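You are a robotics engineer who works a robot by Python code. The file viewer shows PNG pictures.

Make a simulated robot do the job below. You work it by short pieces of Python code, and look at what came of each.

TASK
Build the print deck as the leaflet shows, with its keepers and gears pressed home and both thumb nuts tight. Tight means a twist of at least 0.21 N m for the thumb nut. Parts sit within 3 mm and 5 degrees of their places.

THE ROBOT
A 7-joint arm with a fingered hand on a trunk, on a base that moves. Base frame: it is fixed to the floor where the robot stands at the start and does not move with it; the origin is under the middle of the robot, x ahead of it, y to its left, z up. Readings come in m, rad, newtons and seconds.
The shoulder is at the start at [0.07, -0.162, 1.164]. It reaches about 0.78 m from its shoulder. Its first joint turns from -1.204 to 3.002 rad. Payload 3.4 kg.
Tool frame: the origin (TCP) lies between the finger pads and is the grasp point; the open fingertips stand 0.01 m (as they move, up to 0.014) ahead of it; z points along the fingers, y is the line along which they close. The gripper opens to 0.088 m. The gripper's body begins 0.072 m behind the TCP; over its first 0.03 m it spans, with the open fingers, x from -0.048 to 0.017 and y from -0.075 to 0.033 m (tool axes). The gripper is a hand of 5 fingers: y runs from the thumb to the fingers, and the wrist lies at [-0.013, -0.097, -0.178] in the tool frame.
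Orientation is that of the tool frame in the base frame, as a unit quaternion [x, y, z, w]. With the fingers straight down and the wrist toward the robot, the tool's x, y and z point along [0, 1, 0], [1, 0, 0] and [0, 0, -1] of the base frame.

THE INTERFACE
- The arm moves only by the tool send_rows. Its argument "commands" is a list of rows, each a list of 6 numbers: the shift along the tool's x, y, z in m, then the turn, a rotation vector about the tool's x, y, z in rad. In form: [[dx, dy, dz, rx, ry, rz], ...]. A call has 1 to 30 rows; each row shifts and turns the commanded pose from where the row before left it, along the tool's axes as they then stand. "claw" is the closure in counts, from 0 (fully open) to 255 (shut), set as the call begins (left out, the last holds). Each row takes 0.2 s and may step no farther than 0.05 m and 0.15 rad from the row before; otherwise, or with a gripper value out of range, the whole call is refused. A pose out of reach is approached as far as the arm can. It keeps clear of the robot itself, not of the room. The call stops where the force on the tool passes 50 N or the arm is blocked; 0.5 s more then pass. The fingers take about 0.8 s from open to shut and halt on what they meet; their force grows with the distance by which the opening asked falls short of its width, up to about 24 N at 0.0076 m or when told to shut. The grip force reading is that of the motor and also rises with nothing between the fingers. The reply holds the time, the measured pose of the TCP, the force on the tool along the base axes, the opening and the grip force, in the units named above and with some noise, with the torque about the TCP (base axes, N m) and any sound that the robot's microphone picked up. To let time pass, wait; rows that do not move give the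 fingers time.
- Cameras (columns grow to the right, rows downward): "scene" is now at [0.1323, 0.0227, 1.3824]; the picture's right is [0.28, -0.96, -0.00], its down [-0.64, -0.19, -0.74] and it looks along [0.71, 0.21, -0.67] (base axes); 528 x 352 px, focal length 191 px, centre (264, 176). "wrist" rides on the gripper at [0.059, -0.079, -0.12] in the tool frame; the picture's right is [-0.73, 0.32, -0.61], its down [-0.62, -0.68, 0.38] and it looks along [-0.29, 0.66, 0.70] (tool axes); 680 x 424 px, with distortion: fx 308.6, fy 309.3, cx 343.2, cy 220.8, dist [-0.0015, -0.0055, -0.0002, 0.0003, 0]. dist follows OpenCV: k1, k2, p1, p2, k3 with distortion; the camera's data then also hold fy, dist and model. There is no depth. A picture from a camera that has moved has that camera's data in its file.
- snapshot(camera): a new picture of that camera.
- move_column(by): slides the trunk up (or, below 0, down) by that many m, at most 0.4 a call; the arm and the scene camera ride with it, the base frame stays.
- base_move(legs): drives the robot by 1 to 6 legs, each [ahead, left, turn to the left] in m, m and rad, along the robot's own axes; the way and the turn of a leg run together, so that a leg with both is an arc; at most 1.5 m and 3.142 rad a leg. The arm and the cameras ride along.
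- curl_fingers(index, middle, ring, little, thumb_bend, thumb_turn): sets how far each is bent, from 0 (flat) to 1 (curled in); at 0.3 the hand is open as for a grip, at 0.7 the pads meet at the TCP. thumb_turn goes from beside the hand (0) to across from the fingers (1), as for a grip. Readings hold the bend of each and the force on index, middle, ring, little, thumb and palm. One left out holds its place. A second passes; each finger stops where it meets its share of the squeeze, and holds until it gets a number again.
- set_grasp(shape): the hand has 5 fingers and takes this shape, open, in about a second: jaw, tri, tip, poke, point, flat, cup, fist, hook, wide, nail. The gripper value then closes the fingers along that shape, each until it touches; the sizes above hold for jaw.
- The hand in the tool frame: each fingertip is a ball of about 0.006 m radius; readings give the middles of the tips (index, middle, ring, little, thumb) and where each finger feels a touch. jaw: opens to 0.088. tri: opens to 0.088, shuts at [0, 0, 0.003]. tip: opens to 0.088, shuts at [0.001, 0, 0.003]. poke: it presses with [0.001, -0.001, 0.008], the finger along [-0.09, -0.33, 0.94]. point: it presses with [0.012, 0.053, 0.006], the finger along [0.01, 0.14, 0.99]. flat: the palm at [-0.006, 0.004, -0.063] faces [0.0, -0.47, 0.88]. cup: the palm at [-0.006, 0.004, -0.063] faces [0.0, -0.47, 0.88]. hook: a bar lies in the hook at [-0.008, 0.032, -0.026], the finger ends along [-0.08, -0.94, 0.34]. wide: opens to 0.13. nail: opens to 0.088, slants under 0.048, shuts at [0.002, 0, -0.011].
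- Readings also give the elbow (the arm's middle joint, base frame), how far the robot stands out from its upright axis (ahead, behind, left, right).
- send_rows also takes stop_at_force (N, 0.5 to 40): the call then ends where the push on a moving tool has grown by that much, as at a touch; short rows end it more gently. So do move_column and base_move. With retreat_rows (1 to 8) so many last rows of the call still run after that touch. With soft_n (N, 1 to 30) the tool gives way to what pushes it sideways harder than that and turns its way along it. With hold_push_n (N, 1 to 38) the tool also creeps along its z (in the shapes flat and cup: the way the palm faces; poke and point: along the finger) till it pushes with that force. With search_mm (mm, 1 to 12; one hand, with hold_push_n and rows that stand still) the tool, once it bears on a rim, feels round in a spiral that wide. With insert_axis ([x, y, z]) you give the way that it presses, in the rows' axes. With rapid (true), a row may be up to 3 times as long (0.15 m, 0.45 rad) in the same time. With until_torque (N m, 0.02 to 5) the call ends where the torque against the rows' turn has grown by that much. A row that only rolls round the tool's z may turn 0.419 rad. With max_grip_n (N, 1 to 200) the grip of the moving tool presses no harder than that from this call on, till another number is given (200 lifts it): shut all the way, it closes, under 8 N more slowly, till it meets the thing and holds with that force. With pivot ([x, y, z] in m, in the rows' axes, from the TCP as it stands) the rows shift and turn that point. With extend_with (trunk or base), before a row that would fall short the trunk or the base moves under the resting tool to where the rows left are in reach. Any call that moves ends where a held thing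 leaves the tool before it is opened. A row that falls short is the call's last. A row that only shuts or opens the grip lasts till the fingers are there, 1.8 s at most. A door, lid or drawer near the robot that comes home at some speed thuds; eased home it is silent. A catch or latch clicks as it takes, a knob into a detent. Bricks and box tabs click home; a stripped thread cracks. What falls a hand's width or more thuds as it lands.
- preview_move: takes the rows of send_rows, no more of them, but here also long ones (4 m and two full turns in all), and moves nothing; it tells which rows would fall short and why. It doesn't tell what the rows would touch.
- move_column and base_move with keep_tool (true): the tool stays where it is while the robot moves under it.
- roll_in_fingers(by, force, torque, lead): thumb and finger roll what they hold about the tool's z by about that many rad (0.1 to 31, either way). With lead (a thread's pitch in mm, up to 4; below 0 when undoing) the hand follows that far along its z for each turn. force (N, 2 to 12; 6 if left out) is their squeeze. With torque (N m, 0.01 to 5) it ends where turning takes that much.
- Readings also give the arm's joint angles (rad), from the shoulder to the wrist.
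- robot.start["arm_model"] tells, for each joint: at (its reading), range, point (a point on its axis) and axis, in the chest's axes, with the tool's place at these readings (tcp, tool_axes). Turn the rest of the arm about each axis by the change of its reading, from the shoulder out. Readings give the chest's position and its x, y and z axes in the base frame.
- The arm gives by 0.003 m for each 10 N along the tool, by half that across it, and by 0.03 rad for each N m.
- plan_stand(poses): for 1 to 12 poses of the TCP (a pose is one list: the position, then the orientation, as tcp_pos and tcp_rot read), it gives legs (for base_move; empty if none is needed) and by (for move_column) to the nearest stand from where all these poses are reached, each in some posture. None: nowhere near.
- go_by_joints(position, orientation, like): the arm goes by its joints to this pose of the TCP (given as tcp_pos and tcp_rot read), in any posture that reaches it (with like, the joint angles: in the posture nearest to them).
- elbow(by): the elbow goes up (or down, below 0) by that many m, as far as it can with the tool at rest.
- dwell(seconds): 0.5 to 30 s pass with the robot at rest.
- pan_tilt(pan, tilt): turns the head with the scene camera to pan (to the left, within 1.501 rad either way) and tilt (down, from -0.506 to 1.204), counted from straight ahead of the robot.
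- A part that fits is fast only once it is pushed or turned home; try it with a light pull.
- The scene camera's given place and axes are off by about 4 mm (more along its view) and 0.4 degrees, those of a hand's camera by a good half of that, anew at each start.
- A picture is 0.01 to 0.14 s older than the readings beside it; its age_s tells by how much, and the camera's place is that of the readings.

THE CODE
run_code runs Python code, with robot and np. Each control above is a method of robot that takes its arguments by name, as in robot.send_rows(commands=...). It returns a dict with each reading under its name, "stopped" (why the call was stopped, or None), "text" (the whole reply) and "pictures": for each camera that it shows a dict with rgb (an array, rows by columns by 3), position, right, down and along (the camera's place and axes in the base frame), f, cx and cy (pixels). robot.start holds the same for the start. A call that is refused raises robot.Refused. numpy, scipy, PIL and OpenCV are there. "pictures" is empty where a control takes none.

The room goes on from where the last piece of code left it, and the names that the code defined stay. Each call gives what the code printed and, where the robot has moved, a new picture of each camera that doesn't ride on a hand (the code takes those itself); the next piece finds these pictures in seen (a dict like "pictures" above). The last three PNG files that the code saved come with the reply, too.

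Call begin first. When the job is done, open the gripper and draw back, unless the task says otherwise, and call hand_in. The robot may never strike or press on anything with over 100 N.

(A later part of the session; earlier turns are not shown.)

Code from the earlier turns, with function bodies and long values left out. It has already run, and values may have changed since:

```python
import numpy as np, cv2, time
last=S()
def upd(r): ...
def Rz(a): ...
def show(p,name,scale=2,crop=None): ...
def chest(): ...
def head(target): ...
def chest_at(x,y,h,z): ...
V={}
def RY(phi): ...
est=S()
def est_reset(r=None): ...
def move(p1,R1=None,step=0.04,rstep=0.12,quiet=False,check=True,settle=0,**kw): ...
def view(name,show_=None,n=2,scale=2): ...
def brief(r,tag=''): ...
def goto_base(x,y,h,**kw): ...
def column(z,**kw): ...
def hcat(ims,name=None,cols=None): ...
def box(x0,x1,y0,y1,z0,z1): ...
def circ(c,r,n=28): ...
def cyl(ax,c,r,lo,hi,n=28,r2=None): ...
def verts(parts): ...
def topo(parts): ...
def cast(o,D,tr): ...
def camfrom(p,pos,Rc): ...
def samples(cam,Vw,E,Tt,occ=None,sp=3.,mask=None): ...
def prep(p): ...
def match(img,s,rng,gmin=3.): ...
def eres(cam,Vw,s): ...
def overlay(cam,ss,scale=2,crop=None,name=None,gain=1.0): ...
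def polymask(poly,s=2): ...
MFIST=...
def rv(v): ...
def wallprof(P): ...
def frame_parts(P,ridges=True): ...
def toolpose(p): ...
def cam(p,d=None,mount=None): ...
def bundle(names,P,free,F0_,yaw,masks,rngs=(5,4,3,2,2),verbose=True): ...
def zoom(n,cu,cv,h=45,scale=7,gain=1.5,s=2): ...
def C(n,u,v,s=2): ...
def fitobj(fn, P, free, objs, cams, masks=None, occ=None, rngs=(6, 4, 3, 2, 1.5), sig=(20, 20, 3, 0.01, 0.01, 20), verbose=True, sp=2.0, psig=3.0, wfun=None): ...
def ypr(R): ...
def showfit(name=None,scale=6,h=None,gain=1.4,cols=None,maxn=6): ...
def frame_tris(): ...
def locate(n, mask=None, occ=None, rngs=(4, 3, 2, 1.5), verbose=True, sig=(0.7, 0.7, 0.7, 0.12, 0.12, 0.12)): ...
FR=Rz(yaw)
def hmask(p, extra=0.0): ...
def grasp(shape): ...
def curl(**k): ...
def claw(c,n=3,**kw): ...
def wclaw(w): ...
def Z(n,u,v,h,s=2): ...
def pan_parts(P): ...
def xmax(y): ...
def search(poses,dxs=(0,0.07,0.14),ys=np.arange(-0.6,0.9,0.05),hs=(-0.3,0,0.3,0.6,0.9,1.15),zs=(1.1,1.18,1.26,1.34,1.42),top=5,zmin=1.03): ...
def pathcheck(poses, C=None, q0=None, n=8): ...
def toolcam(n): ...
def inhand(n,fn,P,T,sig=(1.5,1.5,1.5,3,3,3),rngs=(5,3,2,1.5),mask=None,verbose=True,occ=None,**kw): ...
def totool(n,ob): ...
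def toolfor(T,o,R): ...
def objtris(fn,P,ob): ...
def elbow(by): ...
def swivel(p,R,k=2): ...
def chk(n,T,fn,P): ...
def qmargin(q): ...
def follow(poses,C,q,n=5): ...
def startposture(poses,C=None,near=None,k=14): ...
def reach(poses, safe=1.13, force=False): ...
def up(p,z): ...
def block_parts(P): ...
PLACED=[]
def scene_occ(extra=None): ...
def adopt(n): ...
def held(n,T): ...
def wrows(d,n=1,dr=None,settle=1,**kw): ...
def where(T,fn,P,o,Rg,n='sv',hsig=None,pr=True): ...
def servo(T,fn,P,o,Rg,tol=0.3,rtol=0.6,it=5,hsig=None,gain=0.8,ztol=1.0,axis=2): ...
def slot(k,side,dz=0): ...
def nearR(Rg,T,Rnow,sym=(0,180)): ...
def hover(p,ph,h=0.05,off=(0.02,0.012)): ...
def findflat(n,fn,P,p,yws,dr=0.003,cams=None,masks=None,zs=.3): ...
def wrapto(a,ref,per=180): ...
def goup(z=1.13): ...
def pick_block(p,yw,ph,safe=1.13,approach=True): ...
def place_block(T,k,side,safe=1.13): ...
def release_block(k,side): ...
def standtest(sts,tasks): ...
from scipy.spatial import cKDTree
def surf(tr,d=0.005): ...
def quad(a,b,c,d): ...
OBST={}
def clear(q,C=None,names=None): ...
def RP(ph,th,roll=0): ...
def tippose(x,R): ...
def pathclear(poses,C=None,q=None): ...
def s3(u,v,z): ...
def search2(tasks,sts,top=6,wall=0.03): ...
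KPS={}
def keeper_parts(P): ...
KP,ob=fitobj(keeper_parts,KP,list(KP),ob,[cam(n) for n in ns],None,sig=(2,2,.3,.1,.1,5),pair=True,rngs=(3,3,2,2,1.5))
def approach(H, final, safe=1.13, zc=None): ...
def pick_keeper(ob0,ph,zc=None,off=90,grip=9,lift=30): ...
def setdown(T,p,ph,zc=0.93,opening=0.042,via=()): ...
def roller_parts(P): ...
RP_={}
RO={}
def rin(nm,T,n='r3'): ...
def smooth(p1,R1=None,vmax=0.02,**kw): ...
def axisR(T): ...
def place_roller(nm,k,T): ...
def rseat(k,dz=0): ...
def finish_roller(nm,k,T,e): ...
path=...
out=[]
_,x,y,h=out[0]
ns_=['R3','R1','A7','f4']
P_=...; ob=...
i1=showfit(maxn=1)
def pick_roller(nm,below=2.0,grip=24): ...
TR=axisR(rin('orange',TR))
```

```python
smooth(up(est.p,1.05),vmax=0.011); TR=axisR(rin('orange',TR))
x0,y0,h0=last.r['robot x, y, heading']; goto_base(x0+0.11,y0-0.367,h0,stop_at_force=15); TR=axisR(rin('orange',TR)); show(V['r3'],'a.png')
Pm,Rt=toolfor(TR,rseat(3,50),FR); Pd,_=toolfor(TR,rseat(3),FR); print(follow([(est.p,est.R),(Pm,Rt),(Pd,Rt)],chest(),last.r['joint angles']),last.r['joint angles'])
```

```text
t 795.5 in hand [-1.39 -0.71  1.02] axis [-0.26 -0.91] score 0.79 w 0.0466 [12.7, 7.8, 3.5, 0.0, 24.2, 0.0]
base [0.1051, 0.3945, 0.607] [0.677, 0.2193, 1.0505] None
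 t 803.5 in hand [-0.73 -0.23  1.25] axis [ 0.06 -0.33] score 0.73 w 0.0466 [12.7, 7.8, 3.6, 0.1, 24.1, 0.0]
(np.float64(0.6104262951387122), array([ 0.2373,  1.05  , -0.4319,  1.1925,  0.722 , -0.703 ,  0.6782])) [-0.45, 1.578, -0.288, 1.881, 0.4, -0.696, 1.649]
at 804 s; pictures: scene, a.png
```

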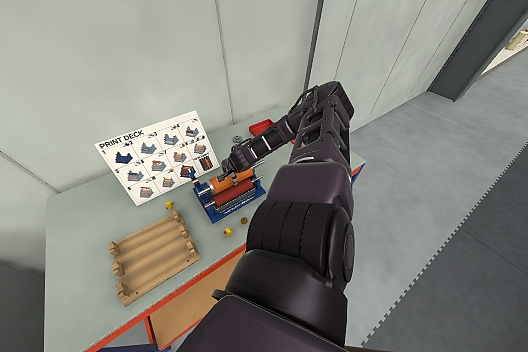

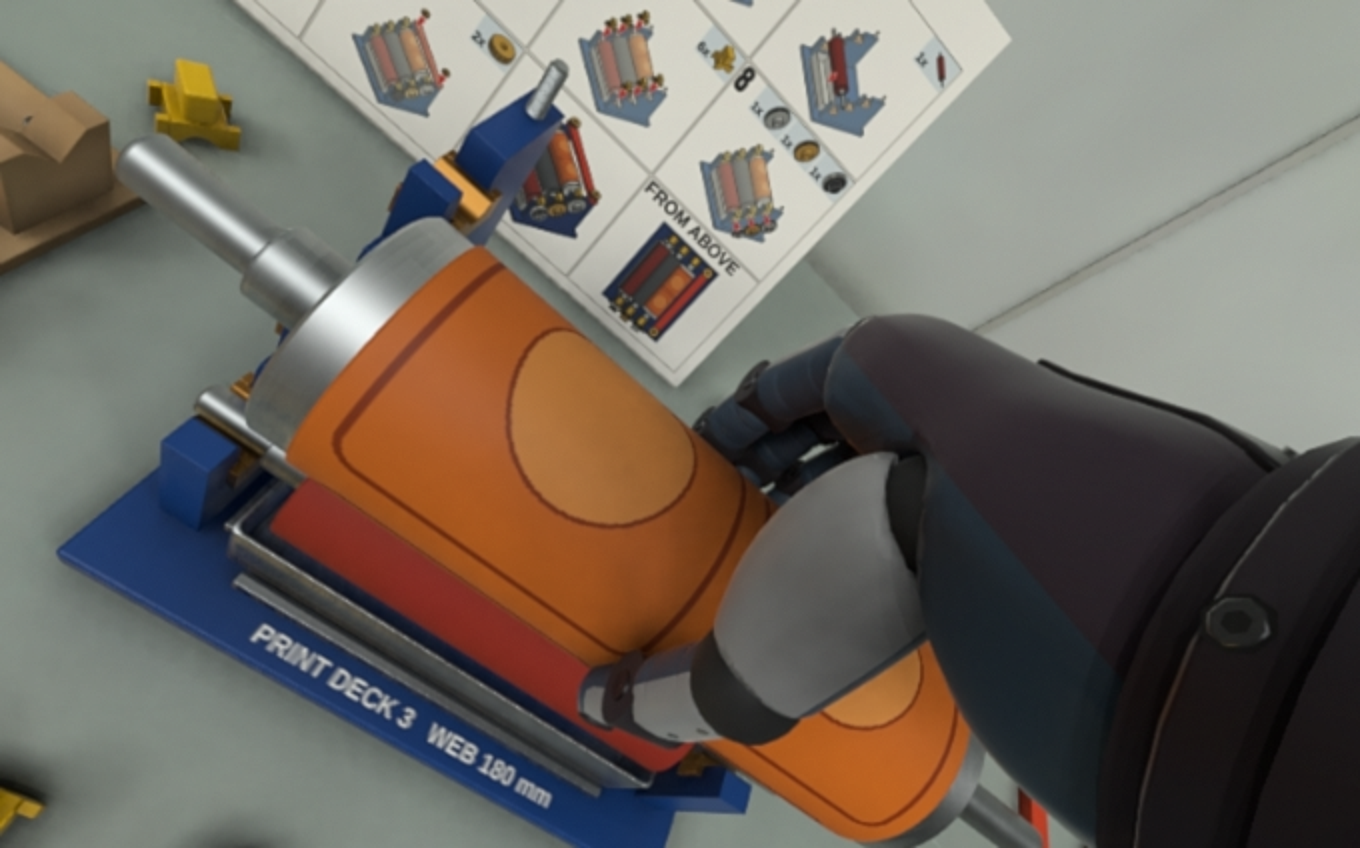

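```python
smooth(Pm,Rt,vmax=0.012)
TR,e=place_roller('orange',3,TR); show(V['sv'],'a.png')
```

```text
t 808.5 in hand [-0.73 -1.02  1.16] axis [ 0.45 -0.25] score 0.86 w 0.0462 [12.5, 7.5, 3.4, 0.0, 23.4, 0.0]
  off mm [-1.3  -0.13 18.1 ] deg [-0.37  0.12 -0.11] | loc d [-0.11  0.27 -0.42 -0.06 -0.06  0.07] F [0.1, 0.6, -11.6]
  off mm [0.99 0.54 0.55] deg [ 0.15  0.1  -0.13] | loc d [ 0.39  0.36 -0.35 -0.07 -0.03  0.1 ] F [-0.9, -0.6, -12.1]
  off mm [ 0.49 -0.72  0.07] deg [ 0.15  0.05 -0.15] | loc d [ 0.82 -0.46  0.05 -0.07 -0.03  0.09] F [0.3, 0.4, -12.0]
  off mm [-0.35  0.48 -0.14] deg [ 0.13  0.07 -0.13] | loc d [ 0.29  0.26  0.03 -0.07 -0.04  0.08] F [-0.8, -0.2, -12.5]
 t 810.9 in hand [-0.97 -1.03  1.3 ] axis [-0.06 -0.15] score 0.78 w 0.0467 [12.3, 7.7, 3.6, 0.1, 23.4, 0.0]
  off mm [-0.37  0.23 13.72] deg [0.03 0.07 0.38] | loc d [ 0.28  0.25  0.03 -0.07 -0.04  0.08] F [-0.8, -0.2, -12.5]
  off mm [-0.58  1.24  0.17] deg [ 0.12  0.19 -0.13] | loc d [ 0.49  0.6  -0.26 -0.04 -0.02  0.04] F [0.4, -0.2, -12.1]
  off mm [ 0.29 -0.19 -0.32] deg [ 0.12  0.17 -0.16] | loc d [ 0.32  0.61 -0.2  -0.05 -0.01  0.04] F [-0.6, -0.2, -11.4]
 t=815.8 p=[0.7866, 0.2176, 0.9956] F=[0.8, 1.2, -8.3] T=[0.0, -0.01, 0.04] w=0.0468 ff=[12.5, 8.2, 3.7, 0.0, 22.9, 0.1] stop=None
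   > mean force: [1.01, 0.93, -9.45]
   > touch: [[0.0056, 0.0276, 0.0031], [-0.01, 0.0276, 0.0028], [-0.0234, 0.0284, 0.0012], -, [0.0002, -0.0313, 0.0014]]
 t 815.8 in hand [-1.14 -0.94  1.16] axis [-0.48 -0.55] score 0.77 w 0.0468 [12.5, 8.2, 3.7, 0.0, 22.9, 0.1]
  off mm [-0.1  -0.92 -0.66] deg [0.53 0.2  0.34] | loc d [ 0.26 -0.24 -0.63 -0.11 -0.02  0.06] F [0.8, 1.2, -8.3]
at 816 s; pictures: scene, a.png
```

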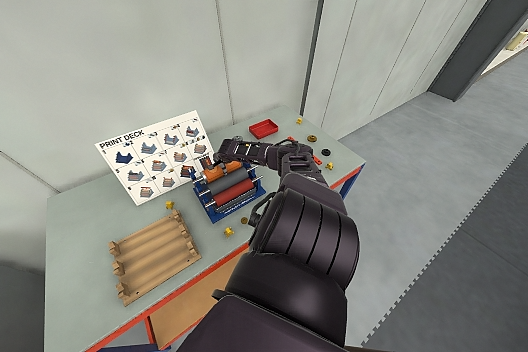

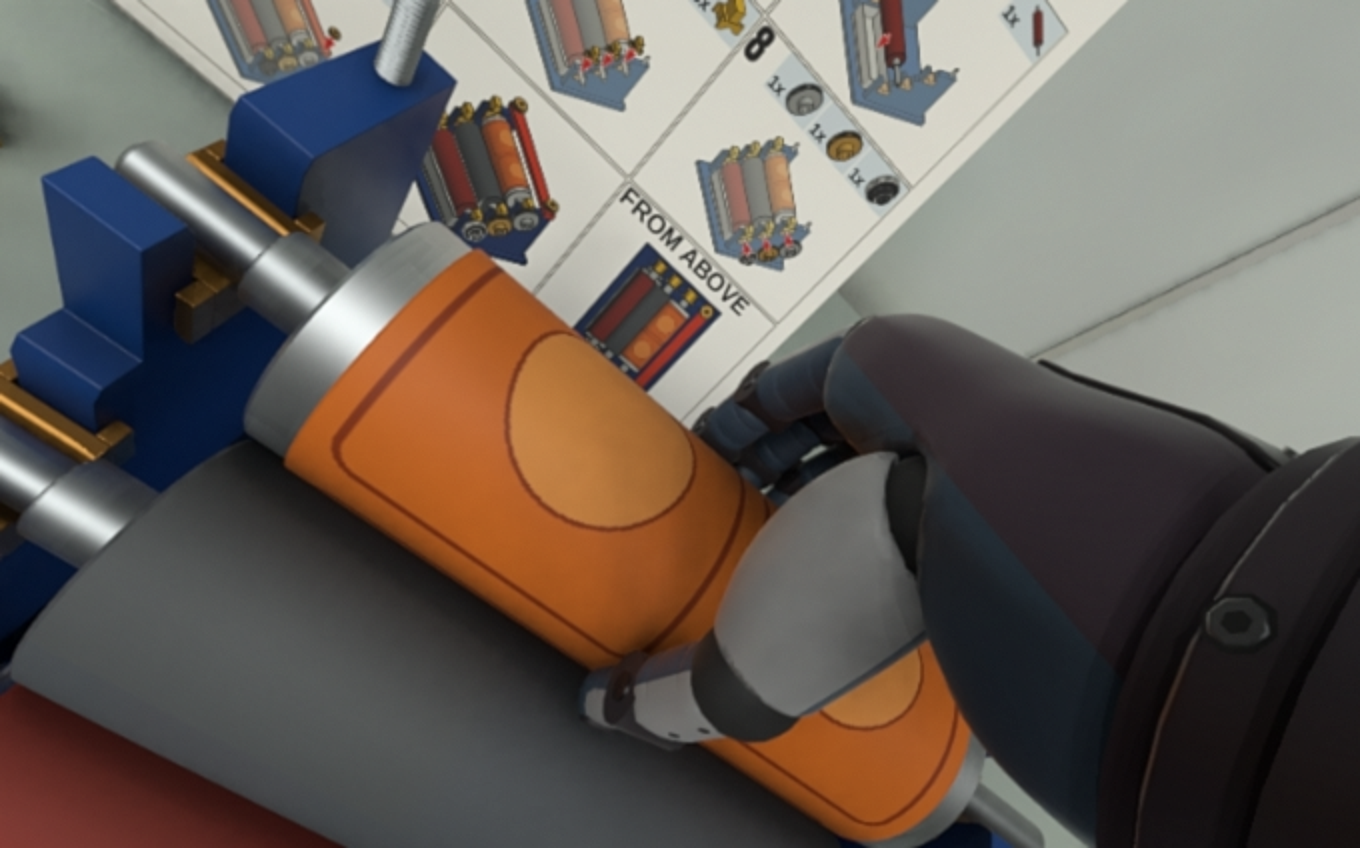

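```python
finish_roller('orange',3,TR,e)
```

```text
off mm [-0.06 -0.96 -0.58] deg [0.53 0.23 0.37] | loc d [ 0.29 -0.47 -0.76 -0.11 -0.01  0.07] F [0.5, 0.2, -10.6]
  off mm [-0.21 -0.51 -0.56] deg [0.51 0.21 0.33] | loc d [ 0.21 -0.53 -0.9  -0.13 -0.01  0.06] F [0.8, -0.3, -10.5]
  off mm [ 0.23 -0.1  -0.14] deg [0.45 0.2  0.31] | loc d [ 0.82  0.09 -0.48 -0.03  0.01 -0.01] F [-0.7, 0.5, -12.0]
   ['mean force: [-0.03, 0.47, -10.02]']
   ['mean force: [0.53, 0.0, -8.72]']
   ['mean force: [0.68, -0.37, -7.14]']
   ['mean force: [2.01, -0.93, -2.54]']
 t=824.3 p=[0.7864, 0.2186, 0.9955] F=[0.1, -0.2, 1.0] T=[0.01, 0.02, 0.01] w=0.0704 ff=[0.0, 0.0, 0.1, 0.1, 0.3, 0.0] stop=None
   > mean force: [0.52, -0.17, -1.79]
 fit score 0.85 [(274, 0.25)] {}
 seated [ 0.17  0.12 -0.28] [ 0.49 -0.02  0.23]
at 826 s; pictures: scene, a.png
```

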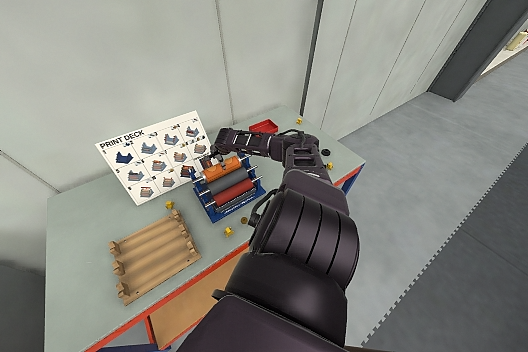

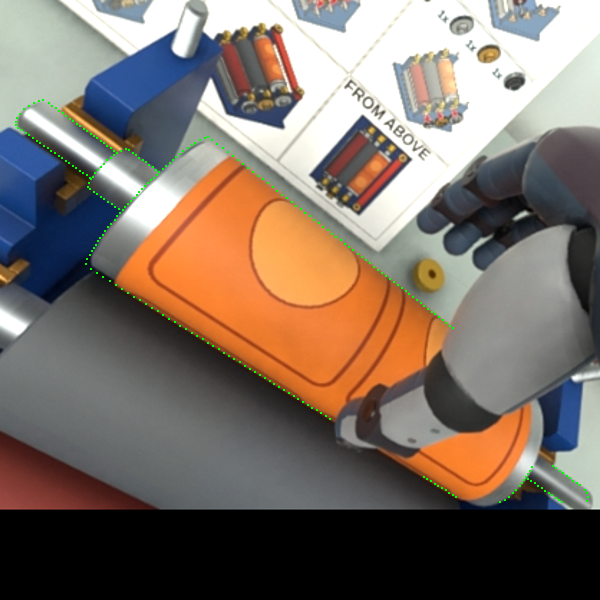

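```python
goup(1.13)
kt=lambda k,ph:(up(KPS[k][0],0.873),RY(ph))
sl=lambda k,s:(slot(k,s,33),RY(91.7))
def standsearch(tasks,XY=None,hs=(0.3,0.6,0.9,1.16),zs=(1.26,1.34,1.42),top=4,ys=None,dxs=(0.005,0.07,0.14)):
    r_=search([(p,R) for p,R in tasks]+[(up(p,1.13),R) for p,R in tasks],dxs=dxs,ys=np.arange(-0.6,0.9,0.05) if ys is None else ys,hs=hs,zs=zs,top=10); out=[]
    for a in r_:
        C_=chest_at(*a[1:]); out.append((min(startposture([(up(p,1.13),R),(p,R)],C_,k=8)[1] for p,R in tasks),a[1:]))
    out.sort(key=lambda a:-a[0]); return out[:top]
print('k6',standsearch([kt('k6',9.6),sl(1,1)]))
print('k5',standsearch([kt('k5',53),sl(2,1)]))
print('k6,k5',standsearch([kt('k6',9.6),kt('k5',53),sl(1,1),sl(2,1)]))
```

```text
k6 [(0.21, (0.08, 0.3, 0.3, 1.26)), (0.2, (0.081, 0.25, 0.3, 1.26)), (0.2, (0.079, 0.35, 0.3, 1.34)), (0.18, (0.082, 0.2, 0.3, 1.26))]
k5 [(0.54, (0.21, 0.5, 0.6, 1.34)), (0.51, (0.216, 0.25, 0.9, 1.34)), (0.47, (0.211, 0.45, 0.6, 1.34)), (0.42, (0.215, 0.3, 0.9, 1.34))]
k6,k5 [(0.17, (0.144, 0.55, 0.9, 1.34)), (0.13, (0.207, 0.65, 0.6, 1.34)), (0.13, (0.209, 0.55, 0.9, 1.42)), (0.12, (0.208, 0.6, 0.9, 1.34))]
at 827 s; pictures: scene
```

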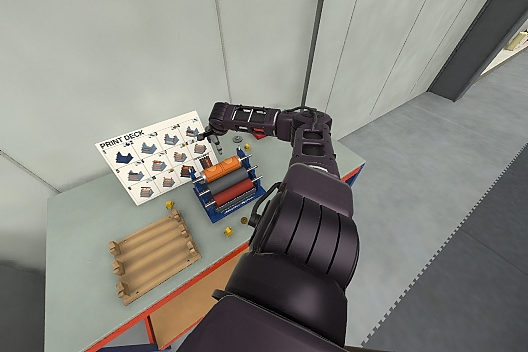

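```python
OBST['rollers']=cKDTree(surf(np.concatenate([objtris(*a) for a in PLACED if a[0].__name__=='roller_parts']),0.008))
goto_base(0.205,0.47,0.6); column(1.34,keep_tool=True); head([0.75,0.3,0.9])
H=hover(KPS['k5'][0],53,h=0.065); ps_=[(up(H[0],1.13),H[1]),H,kt('k5',53)]
reach(ps_); print(pathclear([(est.p,est.R)]+ps_[1:]))
```

```text
base [0.2095, 0.4685, 0.601] [0.888, 0.2949, 1.1285] None
column [0.2117, 0.4661, 1.342] [0.8877, 0.2945, 1.1303] None
(0.29, {'frame': (0.013, 'fore'), 'leaf': (0.07, 'hand'), 'rollers': (0.017, 'fore'), 'table': (0.053, 'hand'), 'wall': (0.384, 'hand')}, array([ 0.39,  0.77, -0.51,  1.13,  1.17, -0.7 , -0.46]))
at 834 s; pictures: scene
```

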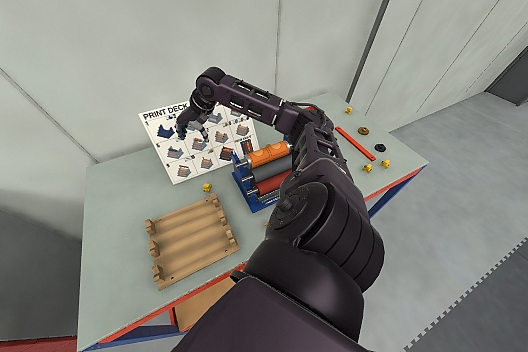

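```python
move(up(H[0],1.02),quiet=True); elbow(0.10); est_reset(); pc=pathclear([(est.p,est.R)]+ps_[1:]); print(pc)
assert pc[1]['frame'][0]>0.02 and pc[0]>0.1
TK=pick_keeper(KPS['k5'],53,zc=0,grip=10); print(clear(last.r['joint angles'])); showfit('a.png',scale=4,h=50)
```

```text
elbow [0.6145, 0.204, 1.2991] [1.276, 1.262, -1.677, 1.532, 1.52, -0.534, -0.051] None
(0.81, {'frame': (0.016, 'fore'), 'leaf': (0.07, 'hand'), 'rollers': (0.017, 'fore'), 'table': (0.053, 'hand'), 'wall': (0.383, 'hand')}, array([ 0.97,  0.98, -1.69,  1.16,  1.71, -0.23, -0.29]))
Traceback (most recent call last):
  File "code127", line 3, in <module>
    assert pc[1]['frame'][0]>0.02 and pc[0]>0.1
           ^^^^^^^^^^^^^^^^^^^^^^^^^^^^^^^^^^^^
AssertionError
at 837 s; pictures: scene
```

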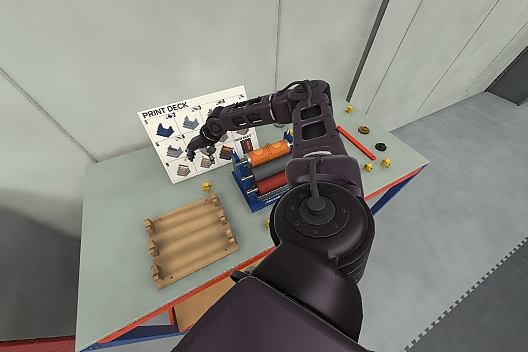

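```python
TK=pick_keeper(KPS['k5'],53,zc=0,grip=10); print(clear(last.r['joint angles'])); showfit('a.png',scale=4,h=50)
```

```text
found [0.8287 0.4776 0.8594] yaw 142.7 score 0.92
 pre [-0.17  1.61  0.13] 0.73
 pre [-0.87 -0.46 -0.06] 0.72
 grip 0.0195 [4.3, 4.6, 0.0, 0.0, 8.8, 0.0]
 held 0.02 [4.7, 3.8, 0.1, 0.0, 8.7, 0.0] [[7.0, 14.1, 3.2], [-7.7, 15.8, 2.1], [0.0, -17.0, 2.2]]
 fit score 0.68 [(205, 0.42)] {}
 inhand [ 0.09 -0.98 12.09] d [ 0.44 -0.46 -0.45  0.47  2.56 -0.17] sd [0.19 0.33 0.42 0.48 0.43 0.53]
 tilt [-178.55    2.61   -0.65]
{'frame': (0.032, 'hand'), 'leaf': (0.085, 'hand'), 'rollers': (0.031, 'hand'), 'table': (0.082, 'hand'), 'wall': (0.394, 'hand')}
at 847 s; pictures: scene, a.png
```

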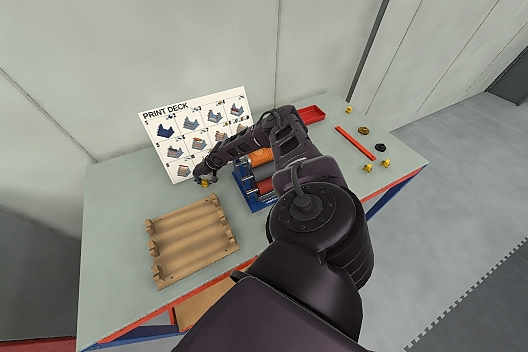

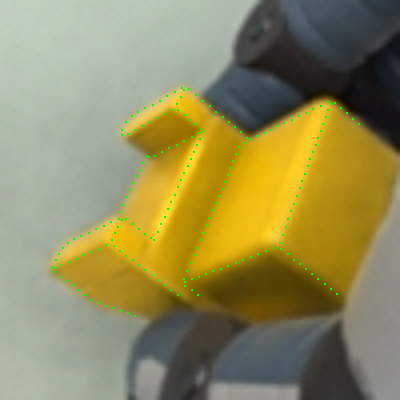

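```python
def insert_keeper(T,k,side,safe=1.13,depth=19.5):
    Rg=nearR(FR,T,RY(90)); Pt,Rt=toolfor(T,slot(k,side,33),Rg)
    approach((Pt+[0,0,0.045],Rt),[(Pt+[0,0,-0.014],Rt)],zc=1.09)
    move(Pt+[0,0,0.045],Rt,settle=1,quiet=True)
    e,er,T=servo(T,keeper_parts,KP,slot(k,side,75),Rg,hsig=(.7,.7,.3,1.5,1.5,2),tol=1.0,ztol=5,it=2)
    Pt,Rt=toolfor(T,slot(k,side,38),Rg); wrows([0,0,-37],n=3)
    e,er,T=servo(T,keeper_parts,KP,slot(k,side,33),Rg,hsig=(.7,.7,.3,1,1,1.5),tol=0.4,ztol=1.5,it=6)
    n=int((33+e[2]-depth)/2)+1
    r=wrows([0,0,-(33+e[2]-depth)],n=n,settle=0,stop_at_force=3); brief(r)
    e,er,T2=where(T,keeper_parts,KP,slot(k,side),Rg,hsig=(.7,.7,.7,2,2,2)); zoom('sv',650,560,70,5).save('a.png')
    return T,Rg,e
TK,Rg,e=insert_keeper(TK,1,1)
```

```text
inhand score 0.49 d [ 0.18  0.68 -0.07  0.21  1.44  0.44]
  off mm [-1.18 -0.45  0.48] deg [0.16 0.23 0.26] | loc d [-0.87  0.17 -1.38  0.03  0.    0.02] F [0.7, 0.9, 0.0]
  off mm [-1.01 -0.45  1.07] deg [0.14 0.16 0.25] | loc d [-1.03  0.14 -0.67  0.02 -0.01  0.02] F [-0.4, 0.3, -0.5]
   inhand score 0.43 d [ 0.05  0.51 -0.05  0.    0.87  0.63]
  off mm [-0.09  0.07  6.8 ] deg [ 0.06 -0.06  0.21] | loc d [-0.7   0.17  0.06  0.    0.    0.  ] F [0.0, 0.6, 0.3]
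  off mm [0.87 0.05 0.55] deg [ 0.08 -0.21  0.11] | loc d [ 0.48  0.32  0.4   0.01 -0.01 -0.01] F [2.6, 2.3, 1.9]
  off mm [ 0.73 -0.05 -0.25] deg [ 0.09 -0.25  0.11] | loc d [ 0.09  0.19  0.2   0.03  0.   -0.03] F [3.8, 1.8, 2.1]
  off mm [ 0.37  0.36 -0.26] deg [ 0.03 -0.21  0.12] | loc d [ 0.46  0.19 -0.05  0.02 -0.04  0.01] F [3.3, 0.6, 1.3]
 t=857.6 p=[0.6952, 0.336, 0.9475] F=[3.2, 0.7, 1.3] T=[0.03, -0.04, -0.03] w=0.0164 ff=[5.8, 4.9, 0.0, 0.0, 7.9, 0.0] stop=stopped in row 7: the force on the tool changed by as much as was asked; the commanded pose now lies on the row's line, as far along as the tool got
   > touch: [[0.0069, 0.0101, 0.0029], [-0.0069, 0.0106, 0.0062], -, -, [0.0002, -0.0119, 0.0031]]
   > heard: snap
   > stopped in row 7: the force on the tool changed by as much as was asked; the commanded pose now lies on the row's line, as far along as the tool got
   inhand score 0.44 d [-0.23  0.48 -0.4  -0.84 -0.8   0.14]
  off mm [ 1.09  0.76 23.57] deg [ 0.07 -0.21  0.08] | loc d [-0.65  0.1   0.16  0.01  0.02 -0.05] F [3.2, 0.7, 1.3]
at 858 s; pictures: scene, a.png
```

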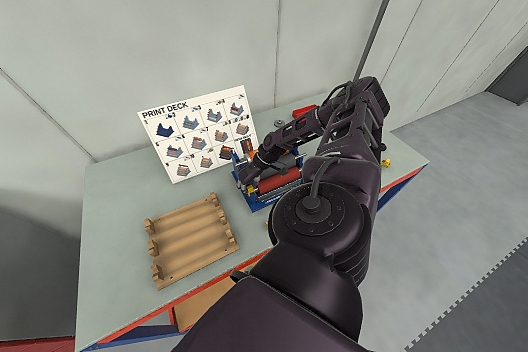

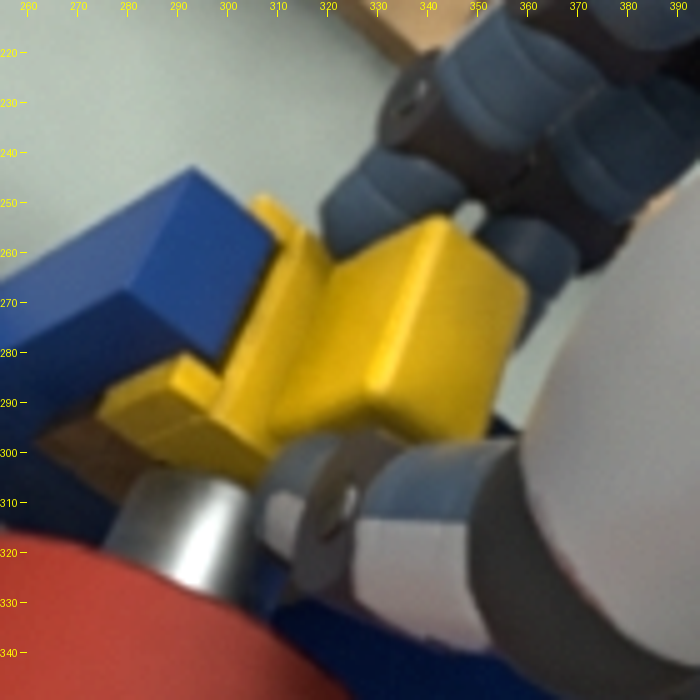

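```python
def kseat(k,side,dz=0): return slot(k,side,14+dz)
def check_keeper(k,side,n='k4',name='a.png'):
    view(n); c=locate(n,hmask(n),occ=scene_occ(objtris(keeper_parts,KP,(kseat(k,side),FR))),verbose=False); res=[]
    for z0 in (0,3,7,11):
        _,ob=fitobj(keeper_parts,KP,[],[(kseat(k,side,z0),FR)],[c],[hmask(n)],occ=np.concatenate([frame_tris(),scene_occ()]),sig=(.4,.4,4,2,2,1.5),verbose=False); res.append((fitobj.score,ob[0],fitobj.SS))
    sc,ob,fitobj.SS=max(res,key=lambda a:a[0]); e=FR.T@(ob[0]-kseat(k,side))*1000; print(' keeper',k,side,e.round(2),ypr(FR.T@ob[1]),'score',round(sc,2)); showfit(name,h=55,scale=5); return e
r=claw(wclaw(0.030),3); brief(r); wrows([0,0,30],n=3); wrows([22,-8,25],n=2)
check_keeper(1,1)
```

```text
t=859.4 p=[0.692, 0.336, 0.9493] F=[-1.1, 0.6, 3.7] T=[0.04, -0.13, 0.0] w=0.031 ff=[0.0, 0.0, 4.6, 0.0, 0.8, 0.1] stop=None
   > mean force: [0.49, 0.49, 2.13]
   > touch: [-, -, [-0.0244, 0.0077, -0.0247], -, [0.0002, -0.0313, -0.0021]]
 keeper 1 1 [0.01 0.24 0.7 ] [-0.56  0.05  0.29] score 0.83
at 862 s; pictures: scene, a.png
```

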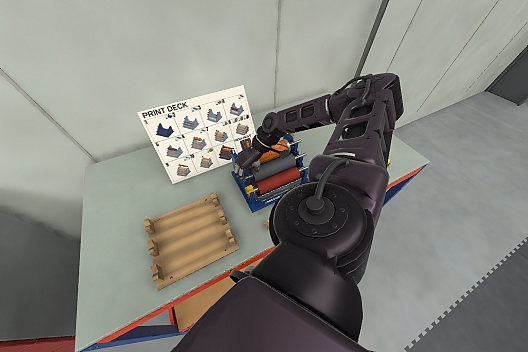

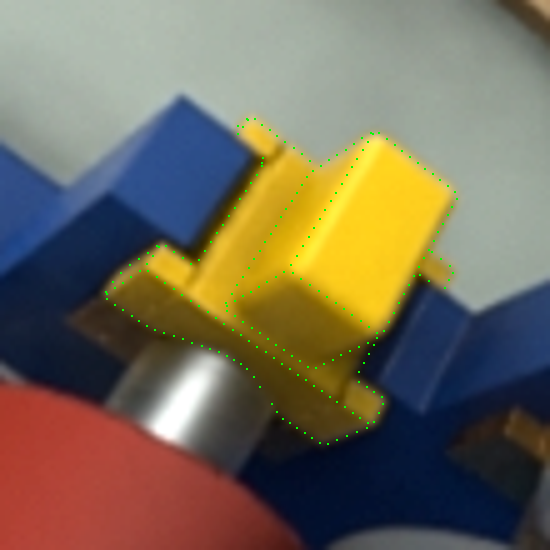

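```python
PLACED.append((keeper_parts,KP,(kseat(1,1),FR)))
for side in (-1,1):
    tk=[(slot(k,side,35),RY(-88.3)) for k in (1,2,3)]+[(slot(2,side,110),RY(-88.3))]
    print(side,search(tk,dxs=(0.005,0.07,0.14),ys=np.arange(0.2,1.0,0.05),hs=(0.3,0.6,0.9,1.16,1.45),zs=(1.18,1.26,1.34,1.42),top=6))
```

```text
-1 [(0.73, 0.211, 0.45, 1.16, 1.42), (0.7, 0.152, 0.2, 1.45, 1.42), (0.68, 0.21, 0.5, 0.9, 1.42), (0.63, 0.212, 0.4, 1.16, 1.42), (0.63, 0.15, 0.3, 1.45, 1.34), (0.62, 0.216, 0.25, 1.45, 1.42)]
1 [(0.72, 0.21, 0.5, 1.45, 1.42), (0.68, 0.206, 0.7, 0.9, 1.42), (0.65, 0.144, 0.55, 1.45, 1.34), (0.63, 0.203, 0.8, 0.9, 1.34), (0.6, 0.142, 0.65, 1.16, 1.34), (0.6, 0.141, 0.7, 0.9, 1.34)]
at 862 s; pictures: none, as the robot has not moved
```

```python
import glob
import re
src={}
for i in range(1,26):
    src[i]=open(f'h{i}.py').read()
def show(name):
    found=None
    for i in range(1,26):
        for m in re.finditer(r'^def '+name+r'\(.*?(?=^\S|\Z)',src[i],flags=re.S|re.M):
            found=(i,m.group(0))
    print('#',name,found[0] if found else None); print(found[1] if found else '')
for n in ['pick_keeper','keeper_parts','pick_block','place_block','servo','where','inhand','toolfor','held','totool','nearR','slot','setdown','findflat']:
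    show(n)
```

```text
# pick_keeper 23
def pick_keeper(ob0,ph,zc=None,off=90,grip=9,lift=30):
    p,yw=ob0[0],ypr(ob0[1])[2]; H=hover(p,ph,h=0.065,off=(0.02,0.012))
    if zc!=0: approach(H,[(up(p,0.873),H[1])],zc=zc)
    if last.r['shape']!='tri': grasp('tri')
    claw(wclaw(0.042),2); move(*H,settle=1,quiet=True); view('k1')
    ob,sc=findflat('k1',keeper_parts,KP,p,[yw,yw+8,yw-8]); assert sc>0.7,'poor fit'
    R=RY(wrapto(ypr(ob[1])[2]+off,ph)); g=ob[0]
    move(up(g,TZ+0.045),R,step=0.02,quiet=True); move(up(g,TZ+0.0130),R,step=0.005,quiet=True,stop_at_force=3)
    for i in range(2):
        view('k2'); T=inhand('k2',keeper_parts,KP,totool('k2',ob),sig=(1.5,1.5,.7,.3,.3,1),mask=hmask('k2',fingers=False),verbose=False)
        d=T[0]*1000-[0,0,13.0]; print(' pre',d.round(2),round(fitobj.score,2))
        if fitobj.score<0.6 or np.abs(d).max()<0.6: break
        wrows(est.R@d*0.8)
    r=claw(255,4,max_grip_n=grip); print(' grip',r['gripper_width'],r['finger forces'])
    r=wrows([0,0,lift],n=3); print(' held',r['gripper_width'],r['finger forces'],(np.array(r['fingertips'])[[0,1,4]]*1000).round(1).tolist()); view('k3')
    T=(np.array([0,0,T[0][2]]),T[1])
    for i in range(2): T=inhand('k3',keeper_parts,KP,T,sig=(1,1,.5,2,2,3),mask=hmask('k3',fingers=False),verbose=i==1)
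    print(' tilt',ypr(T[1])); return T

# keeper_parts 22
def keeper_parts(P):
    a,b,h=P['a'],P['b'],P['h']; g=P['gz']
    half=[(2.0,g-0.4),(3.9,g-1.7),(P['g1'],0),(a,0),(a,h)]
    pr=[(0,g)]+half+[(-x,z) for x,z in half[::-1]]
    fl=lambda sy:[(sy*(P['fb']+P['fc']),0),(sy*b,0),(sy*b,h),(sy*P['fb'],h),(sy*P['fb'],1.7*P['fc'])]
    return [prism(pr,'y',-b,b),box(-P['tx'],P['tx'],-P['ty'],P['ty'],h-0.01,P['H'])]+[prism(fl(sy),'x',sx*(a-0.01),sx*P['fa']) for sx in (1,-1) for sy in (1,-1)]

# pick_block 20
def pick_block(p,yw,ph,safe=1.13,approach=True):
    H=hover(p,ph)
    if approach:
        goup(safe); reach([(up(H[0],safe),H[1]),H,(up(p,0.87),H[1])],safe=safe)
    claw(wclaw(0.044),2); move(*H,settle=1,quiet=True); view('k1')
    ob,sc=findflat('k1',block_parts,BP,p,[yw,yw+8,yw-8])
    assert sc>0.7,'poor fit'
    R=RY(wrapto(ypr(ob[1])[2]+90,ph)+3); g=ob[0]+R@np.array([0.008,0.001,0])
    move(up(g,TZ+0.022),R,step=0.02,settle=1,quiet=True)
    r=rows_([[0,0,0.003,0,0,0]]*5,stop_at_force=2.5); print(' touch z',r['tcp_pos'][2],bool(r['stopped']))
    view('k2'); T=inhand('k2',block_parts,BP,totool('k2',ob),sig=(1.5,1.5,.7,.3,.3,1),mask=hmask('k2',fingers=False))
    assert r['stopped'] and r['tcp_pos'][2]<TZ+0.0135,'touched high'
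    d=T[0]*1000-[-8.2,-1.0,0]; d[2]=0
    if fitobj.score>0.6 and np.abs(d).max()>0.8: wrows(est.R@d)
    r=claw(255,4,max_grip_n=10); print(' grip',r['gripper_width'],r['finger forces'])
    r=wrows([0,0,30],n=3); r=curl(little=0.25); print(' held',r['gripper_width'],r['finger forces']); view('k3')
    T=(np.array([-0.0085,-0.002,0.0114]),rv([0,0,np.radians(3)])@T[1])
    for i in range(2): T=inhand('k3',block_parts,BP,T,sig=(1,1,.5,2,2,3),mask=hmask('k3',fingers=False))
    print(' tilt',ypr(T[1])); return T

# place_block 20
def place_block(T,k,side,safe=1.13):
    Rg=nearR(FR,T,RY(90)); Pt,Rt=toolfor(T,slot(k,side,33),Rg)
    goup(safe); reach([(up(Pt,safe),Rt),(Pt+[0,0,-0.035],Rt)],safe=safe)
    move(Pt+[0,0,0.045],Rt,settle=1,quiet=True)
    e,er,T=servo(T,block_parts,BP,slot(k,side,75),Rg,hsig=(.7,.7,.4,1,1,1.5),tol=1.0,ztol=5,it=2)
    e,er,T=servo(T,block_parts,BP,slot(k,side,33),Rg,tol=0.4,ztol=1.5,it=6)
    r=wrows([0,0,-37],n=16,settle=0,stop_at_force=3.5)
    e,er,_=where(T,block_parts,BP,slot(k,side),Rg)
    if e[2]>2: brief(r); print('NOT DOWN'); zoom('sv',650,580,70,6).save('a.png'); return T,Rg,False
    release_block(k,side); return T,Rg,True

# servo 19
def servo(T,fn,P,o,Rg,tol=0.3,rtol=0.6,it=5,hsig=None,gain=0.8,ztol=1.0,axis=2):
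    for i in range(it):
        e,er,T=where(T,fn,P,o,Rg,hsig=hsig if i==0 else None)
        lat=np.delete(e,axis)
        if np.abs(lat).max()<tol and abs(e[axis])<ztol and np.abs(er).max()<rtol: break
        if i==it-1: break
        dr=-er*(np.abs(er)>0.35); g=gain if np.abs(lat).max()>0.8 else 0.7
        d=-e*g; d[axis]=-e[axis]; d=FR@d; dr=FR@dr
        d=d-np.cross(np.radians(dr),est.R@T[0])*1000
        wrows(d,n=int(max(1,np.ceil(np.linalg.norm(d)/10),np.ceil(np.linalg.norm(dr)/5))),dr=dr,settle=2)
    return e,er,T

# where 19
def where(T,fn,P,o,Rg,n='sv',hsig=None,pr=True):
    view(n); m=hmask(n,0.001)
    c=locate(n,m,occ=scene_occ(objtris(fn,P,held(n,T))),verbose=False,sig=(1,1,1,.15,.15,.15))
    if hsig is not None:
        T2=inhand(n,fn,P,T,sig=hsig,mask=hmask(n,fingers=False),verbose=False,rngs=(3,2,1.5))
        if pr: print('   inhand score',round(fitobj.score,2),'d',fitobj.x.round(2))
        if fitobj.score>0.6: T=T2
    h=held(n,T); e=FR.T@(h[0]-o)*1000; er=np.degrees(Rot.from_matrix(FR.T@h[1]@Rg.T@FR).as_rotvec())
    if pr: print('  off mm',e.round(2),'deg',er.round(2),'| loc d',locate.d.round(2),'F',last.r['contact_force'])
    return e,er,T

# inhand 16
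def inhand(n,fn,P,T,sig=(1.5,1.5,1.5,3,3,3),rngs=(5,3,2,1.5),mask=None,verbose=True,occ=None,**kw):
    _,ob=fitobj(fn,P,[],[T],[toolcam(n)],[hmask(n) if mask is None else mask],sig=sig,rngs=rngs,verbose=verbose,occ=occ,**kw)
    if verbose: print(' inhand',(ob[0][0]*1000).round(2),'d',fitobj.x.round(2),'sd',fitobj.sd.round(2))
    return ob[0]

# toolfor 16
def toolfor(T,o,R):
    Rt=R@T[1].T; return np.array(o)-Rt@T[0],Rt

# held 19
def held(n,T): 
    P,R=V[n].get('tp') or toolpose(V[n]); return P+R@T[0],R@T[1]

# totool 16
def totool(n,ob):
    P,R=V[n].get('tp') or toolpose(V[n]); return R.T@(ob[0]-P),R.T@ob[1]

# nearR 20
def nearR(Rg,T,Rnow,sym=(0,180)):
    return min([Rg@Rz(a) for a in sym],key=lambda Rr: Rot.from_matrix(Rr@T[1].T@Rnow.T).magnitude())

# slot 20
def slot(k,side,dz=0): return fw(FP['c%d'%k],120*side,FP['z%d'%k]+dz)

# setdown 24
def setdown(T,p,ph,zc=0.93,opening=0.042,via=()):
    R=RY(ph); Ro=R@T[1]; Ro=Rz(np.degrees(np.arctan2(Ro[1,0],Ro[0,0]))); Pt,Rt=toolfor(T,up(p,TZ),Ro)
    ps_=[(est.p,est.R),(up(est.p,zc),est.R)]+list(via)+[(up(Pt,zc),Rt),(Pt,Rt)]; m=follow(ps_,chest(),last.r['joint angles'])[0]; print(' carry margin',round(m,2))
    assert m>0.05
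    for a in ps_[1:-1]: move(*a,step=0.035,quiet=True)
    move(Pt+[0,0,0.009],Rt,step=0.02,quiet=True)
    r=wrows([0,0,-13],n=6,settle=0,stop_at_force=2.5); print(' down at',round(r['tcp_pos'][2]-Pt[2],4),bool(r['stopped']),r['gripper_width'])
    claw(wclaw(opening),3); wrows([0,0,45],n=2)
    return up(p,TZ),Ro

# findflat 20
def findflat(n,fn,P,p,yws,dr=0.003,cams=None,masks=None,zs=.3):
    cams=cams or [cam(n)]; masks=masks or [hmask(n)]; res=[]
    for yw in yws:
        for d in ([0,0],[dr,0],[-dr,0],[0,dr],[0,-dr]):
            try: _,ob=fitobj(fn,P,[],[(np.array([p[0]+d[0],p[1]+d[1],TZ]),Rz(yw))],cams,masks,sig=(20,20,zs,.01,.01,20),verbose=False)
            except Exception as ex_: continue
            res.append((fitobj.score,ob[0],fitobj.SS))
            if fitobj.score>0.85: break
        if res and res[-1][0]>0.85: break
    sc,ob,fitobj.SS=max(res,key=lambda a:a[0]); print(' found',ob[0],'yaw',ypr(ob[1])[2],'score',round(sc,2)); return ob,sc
at 862 s; pictures: none, as the robot has not moved
```

```python
for n in ['move','smooth','wrows','rows_','rel','goup','jmove','reach','approach','goto_base','column','head','grasp','claw','wclaw','curl','brief','hover','tippose','standsearch','standtest','search2','search','view','cam','locate','hmask','fitobj','showfit','scene_occ','prism','box','cyl','objtris','RP','RY']:
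    show(n)
```

```text
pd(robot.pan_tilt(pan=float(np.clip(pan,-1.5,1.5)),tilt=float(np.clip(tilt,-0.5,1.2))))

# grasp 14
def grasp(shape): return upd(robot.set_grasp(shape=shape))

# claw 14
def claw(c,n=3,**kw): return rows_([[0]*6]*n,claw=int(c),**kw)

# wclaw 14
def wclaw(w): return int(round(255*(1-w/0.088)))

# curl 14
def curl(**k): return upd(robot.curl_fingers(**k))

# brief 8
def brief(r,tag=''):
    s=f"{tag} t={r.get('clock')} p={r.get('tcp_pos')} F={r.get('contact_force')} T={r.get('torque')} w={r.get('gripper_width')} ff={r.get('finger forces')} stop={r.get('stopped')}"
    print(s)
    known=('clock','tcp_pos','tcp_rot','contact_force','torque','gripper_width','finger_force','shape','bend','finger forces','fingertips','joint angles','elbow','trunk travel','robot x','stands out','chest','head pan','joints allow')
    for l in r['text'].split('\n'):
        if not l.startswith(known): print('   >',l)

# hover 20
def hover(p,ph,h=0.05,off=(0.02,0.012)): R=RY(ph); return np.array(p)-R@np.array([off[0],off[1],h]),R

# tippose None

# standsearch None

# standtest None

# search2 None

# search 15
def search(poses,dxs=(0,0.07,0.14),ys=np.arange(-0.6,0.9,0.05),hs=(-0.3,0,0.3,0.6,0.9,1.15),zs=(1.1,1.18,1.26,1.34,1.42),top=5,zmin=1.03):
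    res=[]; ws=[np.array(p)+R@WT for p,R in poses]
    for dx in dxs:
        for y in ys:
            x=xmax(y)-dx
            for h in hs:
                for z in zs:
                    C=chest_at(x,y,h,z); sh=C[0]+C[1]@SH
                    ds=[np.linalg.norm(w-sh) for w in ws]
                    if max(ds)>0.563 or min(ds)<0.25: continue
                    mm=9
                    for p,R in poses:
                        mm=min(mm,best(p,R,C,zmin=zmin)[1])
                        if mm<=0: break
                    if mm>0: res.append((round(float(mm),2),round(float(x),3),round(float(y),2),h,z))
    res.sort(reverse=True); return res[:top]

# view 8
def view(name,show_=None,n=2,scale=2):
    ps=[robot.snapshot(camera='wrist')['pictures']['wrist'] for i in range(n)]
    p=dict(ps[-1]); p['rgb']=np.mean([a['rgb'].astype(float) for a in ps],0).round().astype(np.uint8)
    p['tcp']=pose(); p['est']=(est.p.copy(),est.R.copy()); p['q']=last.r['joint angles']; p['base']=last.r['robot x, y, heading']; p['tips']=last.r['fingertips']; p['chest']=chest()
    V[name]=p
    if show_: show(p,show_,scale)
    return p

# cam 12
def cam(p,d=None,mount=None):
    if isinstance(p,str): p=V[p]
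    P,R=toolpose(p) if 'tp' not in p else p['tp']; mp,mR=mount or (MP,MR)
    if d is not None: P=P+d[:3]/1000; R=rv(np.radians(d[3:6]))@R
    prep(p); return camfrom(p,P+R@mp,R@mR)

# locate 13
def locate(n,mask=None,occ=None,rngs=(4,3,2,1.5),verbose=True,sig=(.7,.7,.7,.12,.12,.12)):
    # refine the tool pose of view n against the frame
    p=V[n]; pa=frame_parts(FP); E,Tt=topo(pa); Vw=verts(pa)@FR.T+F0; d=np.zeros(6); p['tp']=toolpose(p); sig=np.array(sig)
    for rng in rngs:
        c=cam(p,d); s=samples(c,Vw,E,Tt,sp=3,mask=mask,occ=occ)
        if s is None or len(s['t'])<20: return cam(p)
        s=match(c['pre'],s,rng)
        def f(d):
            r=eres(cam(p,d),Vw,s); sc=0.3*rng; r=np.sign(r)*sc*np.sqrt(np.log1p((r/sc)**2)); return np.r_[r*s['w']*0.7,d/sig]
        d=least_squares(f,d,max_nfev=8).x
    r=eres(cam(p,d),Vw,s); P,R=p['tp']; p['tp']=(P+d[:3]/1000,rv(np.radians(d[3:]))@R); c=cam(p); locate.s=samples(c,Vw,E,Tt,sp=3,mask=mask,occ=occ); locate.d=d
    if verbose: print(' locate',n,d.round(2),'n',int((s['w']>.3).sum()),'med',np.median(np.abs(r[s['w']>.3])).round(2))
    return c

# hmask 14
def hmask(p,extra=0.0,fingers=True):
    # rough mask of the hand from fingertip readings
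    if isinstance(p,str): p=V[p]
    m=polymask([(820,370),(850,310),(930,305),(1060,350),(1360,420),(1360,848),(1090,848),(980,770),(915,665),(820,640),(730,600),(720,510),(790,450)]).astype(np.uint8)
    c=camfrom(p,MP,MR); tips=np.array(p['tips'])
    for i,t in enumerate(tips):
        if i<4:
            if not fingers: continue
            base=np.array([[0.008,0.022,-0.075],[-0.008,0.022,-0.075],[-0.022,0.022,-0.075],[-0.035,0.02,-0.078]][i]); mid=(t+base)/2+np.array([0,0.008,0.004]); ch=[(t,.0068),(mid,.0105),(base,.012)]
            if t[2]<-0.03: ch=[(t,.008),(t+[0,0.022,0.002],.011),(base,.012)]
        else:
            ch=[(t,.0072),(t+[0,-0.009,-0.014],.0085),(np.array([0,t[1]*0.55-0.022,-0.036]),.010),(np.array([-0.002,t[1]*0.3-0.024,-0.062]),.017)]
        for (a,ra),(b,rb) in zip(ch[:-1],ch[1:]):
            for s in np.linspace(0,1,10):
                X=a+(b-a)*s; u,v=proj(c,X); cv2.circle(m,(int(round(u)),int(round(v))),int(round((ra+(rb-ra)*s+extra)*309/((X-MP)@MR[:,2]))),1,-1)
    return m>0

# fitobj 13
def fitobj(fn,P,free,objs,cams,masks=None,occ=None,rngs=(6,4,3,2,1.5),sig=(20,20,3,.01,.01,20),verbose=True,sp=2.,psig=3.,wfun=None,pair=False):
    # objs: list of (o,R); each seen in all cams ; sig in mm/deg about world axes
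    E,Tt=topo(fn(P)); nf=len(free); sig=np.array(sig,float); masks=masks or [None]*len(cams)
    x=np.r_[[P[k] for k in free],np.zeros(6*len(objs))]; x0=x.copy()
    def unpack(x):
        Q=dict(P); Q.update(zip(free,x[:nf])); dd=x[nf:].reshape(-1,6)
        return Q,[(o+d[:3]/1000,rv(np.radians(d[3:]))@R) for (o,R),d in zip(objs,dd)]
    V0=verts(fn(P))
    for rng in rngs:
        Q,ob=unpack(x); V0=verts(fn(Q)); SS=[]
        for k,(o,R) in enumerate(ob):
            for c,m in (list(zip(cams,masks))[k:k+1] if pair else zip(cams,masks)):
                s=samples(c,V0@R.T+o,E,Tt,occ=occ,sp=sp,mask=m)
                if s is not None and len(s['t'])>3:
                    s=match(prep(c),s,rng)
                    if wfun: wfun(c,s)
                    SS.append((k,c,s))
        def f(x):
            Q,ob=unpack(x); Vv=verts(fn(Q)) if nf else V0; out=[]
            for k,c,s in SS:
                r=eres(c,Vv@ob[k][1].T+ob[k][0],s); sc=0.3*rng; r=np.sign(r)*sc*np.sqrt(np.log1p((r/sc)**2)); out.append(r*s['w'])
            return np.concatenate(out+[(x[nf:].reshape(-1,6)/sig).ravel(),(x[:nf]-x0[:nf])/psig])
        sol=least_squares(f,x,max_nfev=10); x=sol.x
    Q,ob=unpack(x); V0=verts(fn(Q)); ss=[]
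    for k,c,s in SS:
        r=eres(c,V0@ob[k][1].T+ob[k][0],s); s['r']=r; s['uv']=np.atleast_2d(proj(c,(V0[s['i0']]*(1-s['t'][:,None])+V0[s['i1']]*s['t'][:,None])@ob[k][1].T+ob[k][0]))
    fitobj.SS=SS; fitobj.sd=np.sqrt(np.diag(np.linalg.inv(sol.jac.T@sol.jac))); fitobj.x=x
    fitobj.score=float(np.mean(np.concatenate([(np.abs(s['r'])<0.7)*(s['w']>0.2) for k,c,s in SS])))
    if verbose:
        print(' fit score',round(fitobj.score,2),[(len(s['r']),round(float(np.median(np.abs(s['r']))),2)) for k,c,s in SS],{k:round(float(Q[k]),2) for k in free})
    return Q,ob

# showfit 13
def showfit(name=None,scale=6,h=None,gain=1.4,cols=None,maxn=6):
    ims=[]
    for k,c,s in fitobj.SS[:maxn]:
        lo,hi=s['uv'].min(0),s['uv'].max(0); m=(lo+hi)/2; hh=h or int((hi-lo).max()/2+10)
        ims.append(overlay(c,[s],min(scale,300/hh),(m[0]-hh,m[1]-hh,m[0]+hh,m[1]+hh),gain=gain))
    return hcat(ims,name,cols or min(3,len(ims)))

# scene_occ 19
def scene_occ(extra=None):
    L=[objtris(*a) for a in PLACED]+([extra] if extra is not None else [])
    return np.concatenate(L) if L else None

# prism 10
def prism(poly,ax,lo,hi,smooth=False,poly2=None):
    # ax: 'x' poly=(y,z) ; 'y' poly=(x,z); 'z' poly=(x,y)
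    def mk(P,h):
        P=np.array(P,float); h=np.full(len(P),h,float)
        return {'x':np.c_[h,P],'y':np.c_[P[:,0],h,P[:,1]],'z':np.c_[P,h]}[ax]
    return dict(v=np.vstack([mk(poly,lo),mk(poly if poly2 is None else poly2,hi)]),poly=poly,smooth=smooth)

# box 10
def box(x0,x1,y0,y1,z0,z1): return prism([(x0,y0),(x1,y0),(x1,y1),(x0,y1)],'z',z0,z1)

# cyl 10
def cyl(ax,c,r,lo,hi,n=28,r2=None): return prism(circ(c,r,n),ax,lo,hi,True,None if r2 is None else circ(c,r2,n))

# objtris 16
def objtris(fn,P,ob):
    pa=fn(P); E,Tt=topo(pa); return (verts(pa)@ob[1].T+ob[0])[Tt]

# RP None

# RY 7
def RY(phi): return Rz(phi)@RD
at 862 s; pictures: none, as the robot has not moved
```

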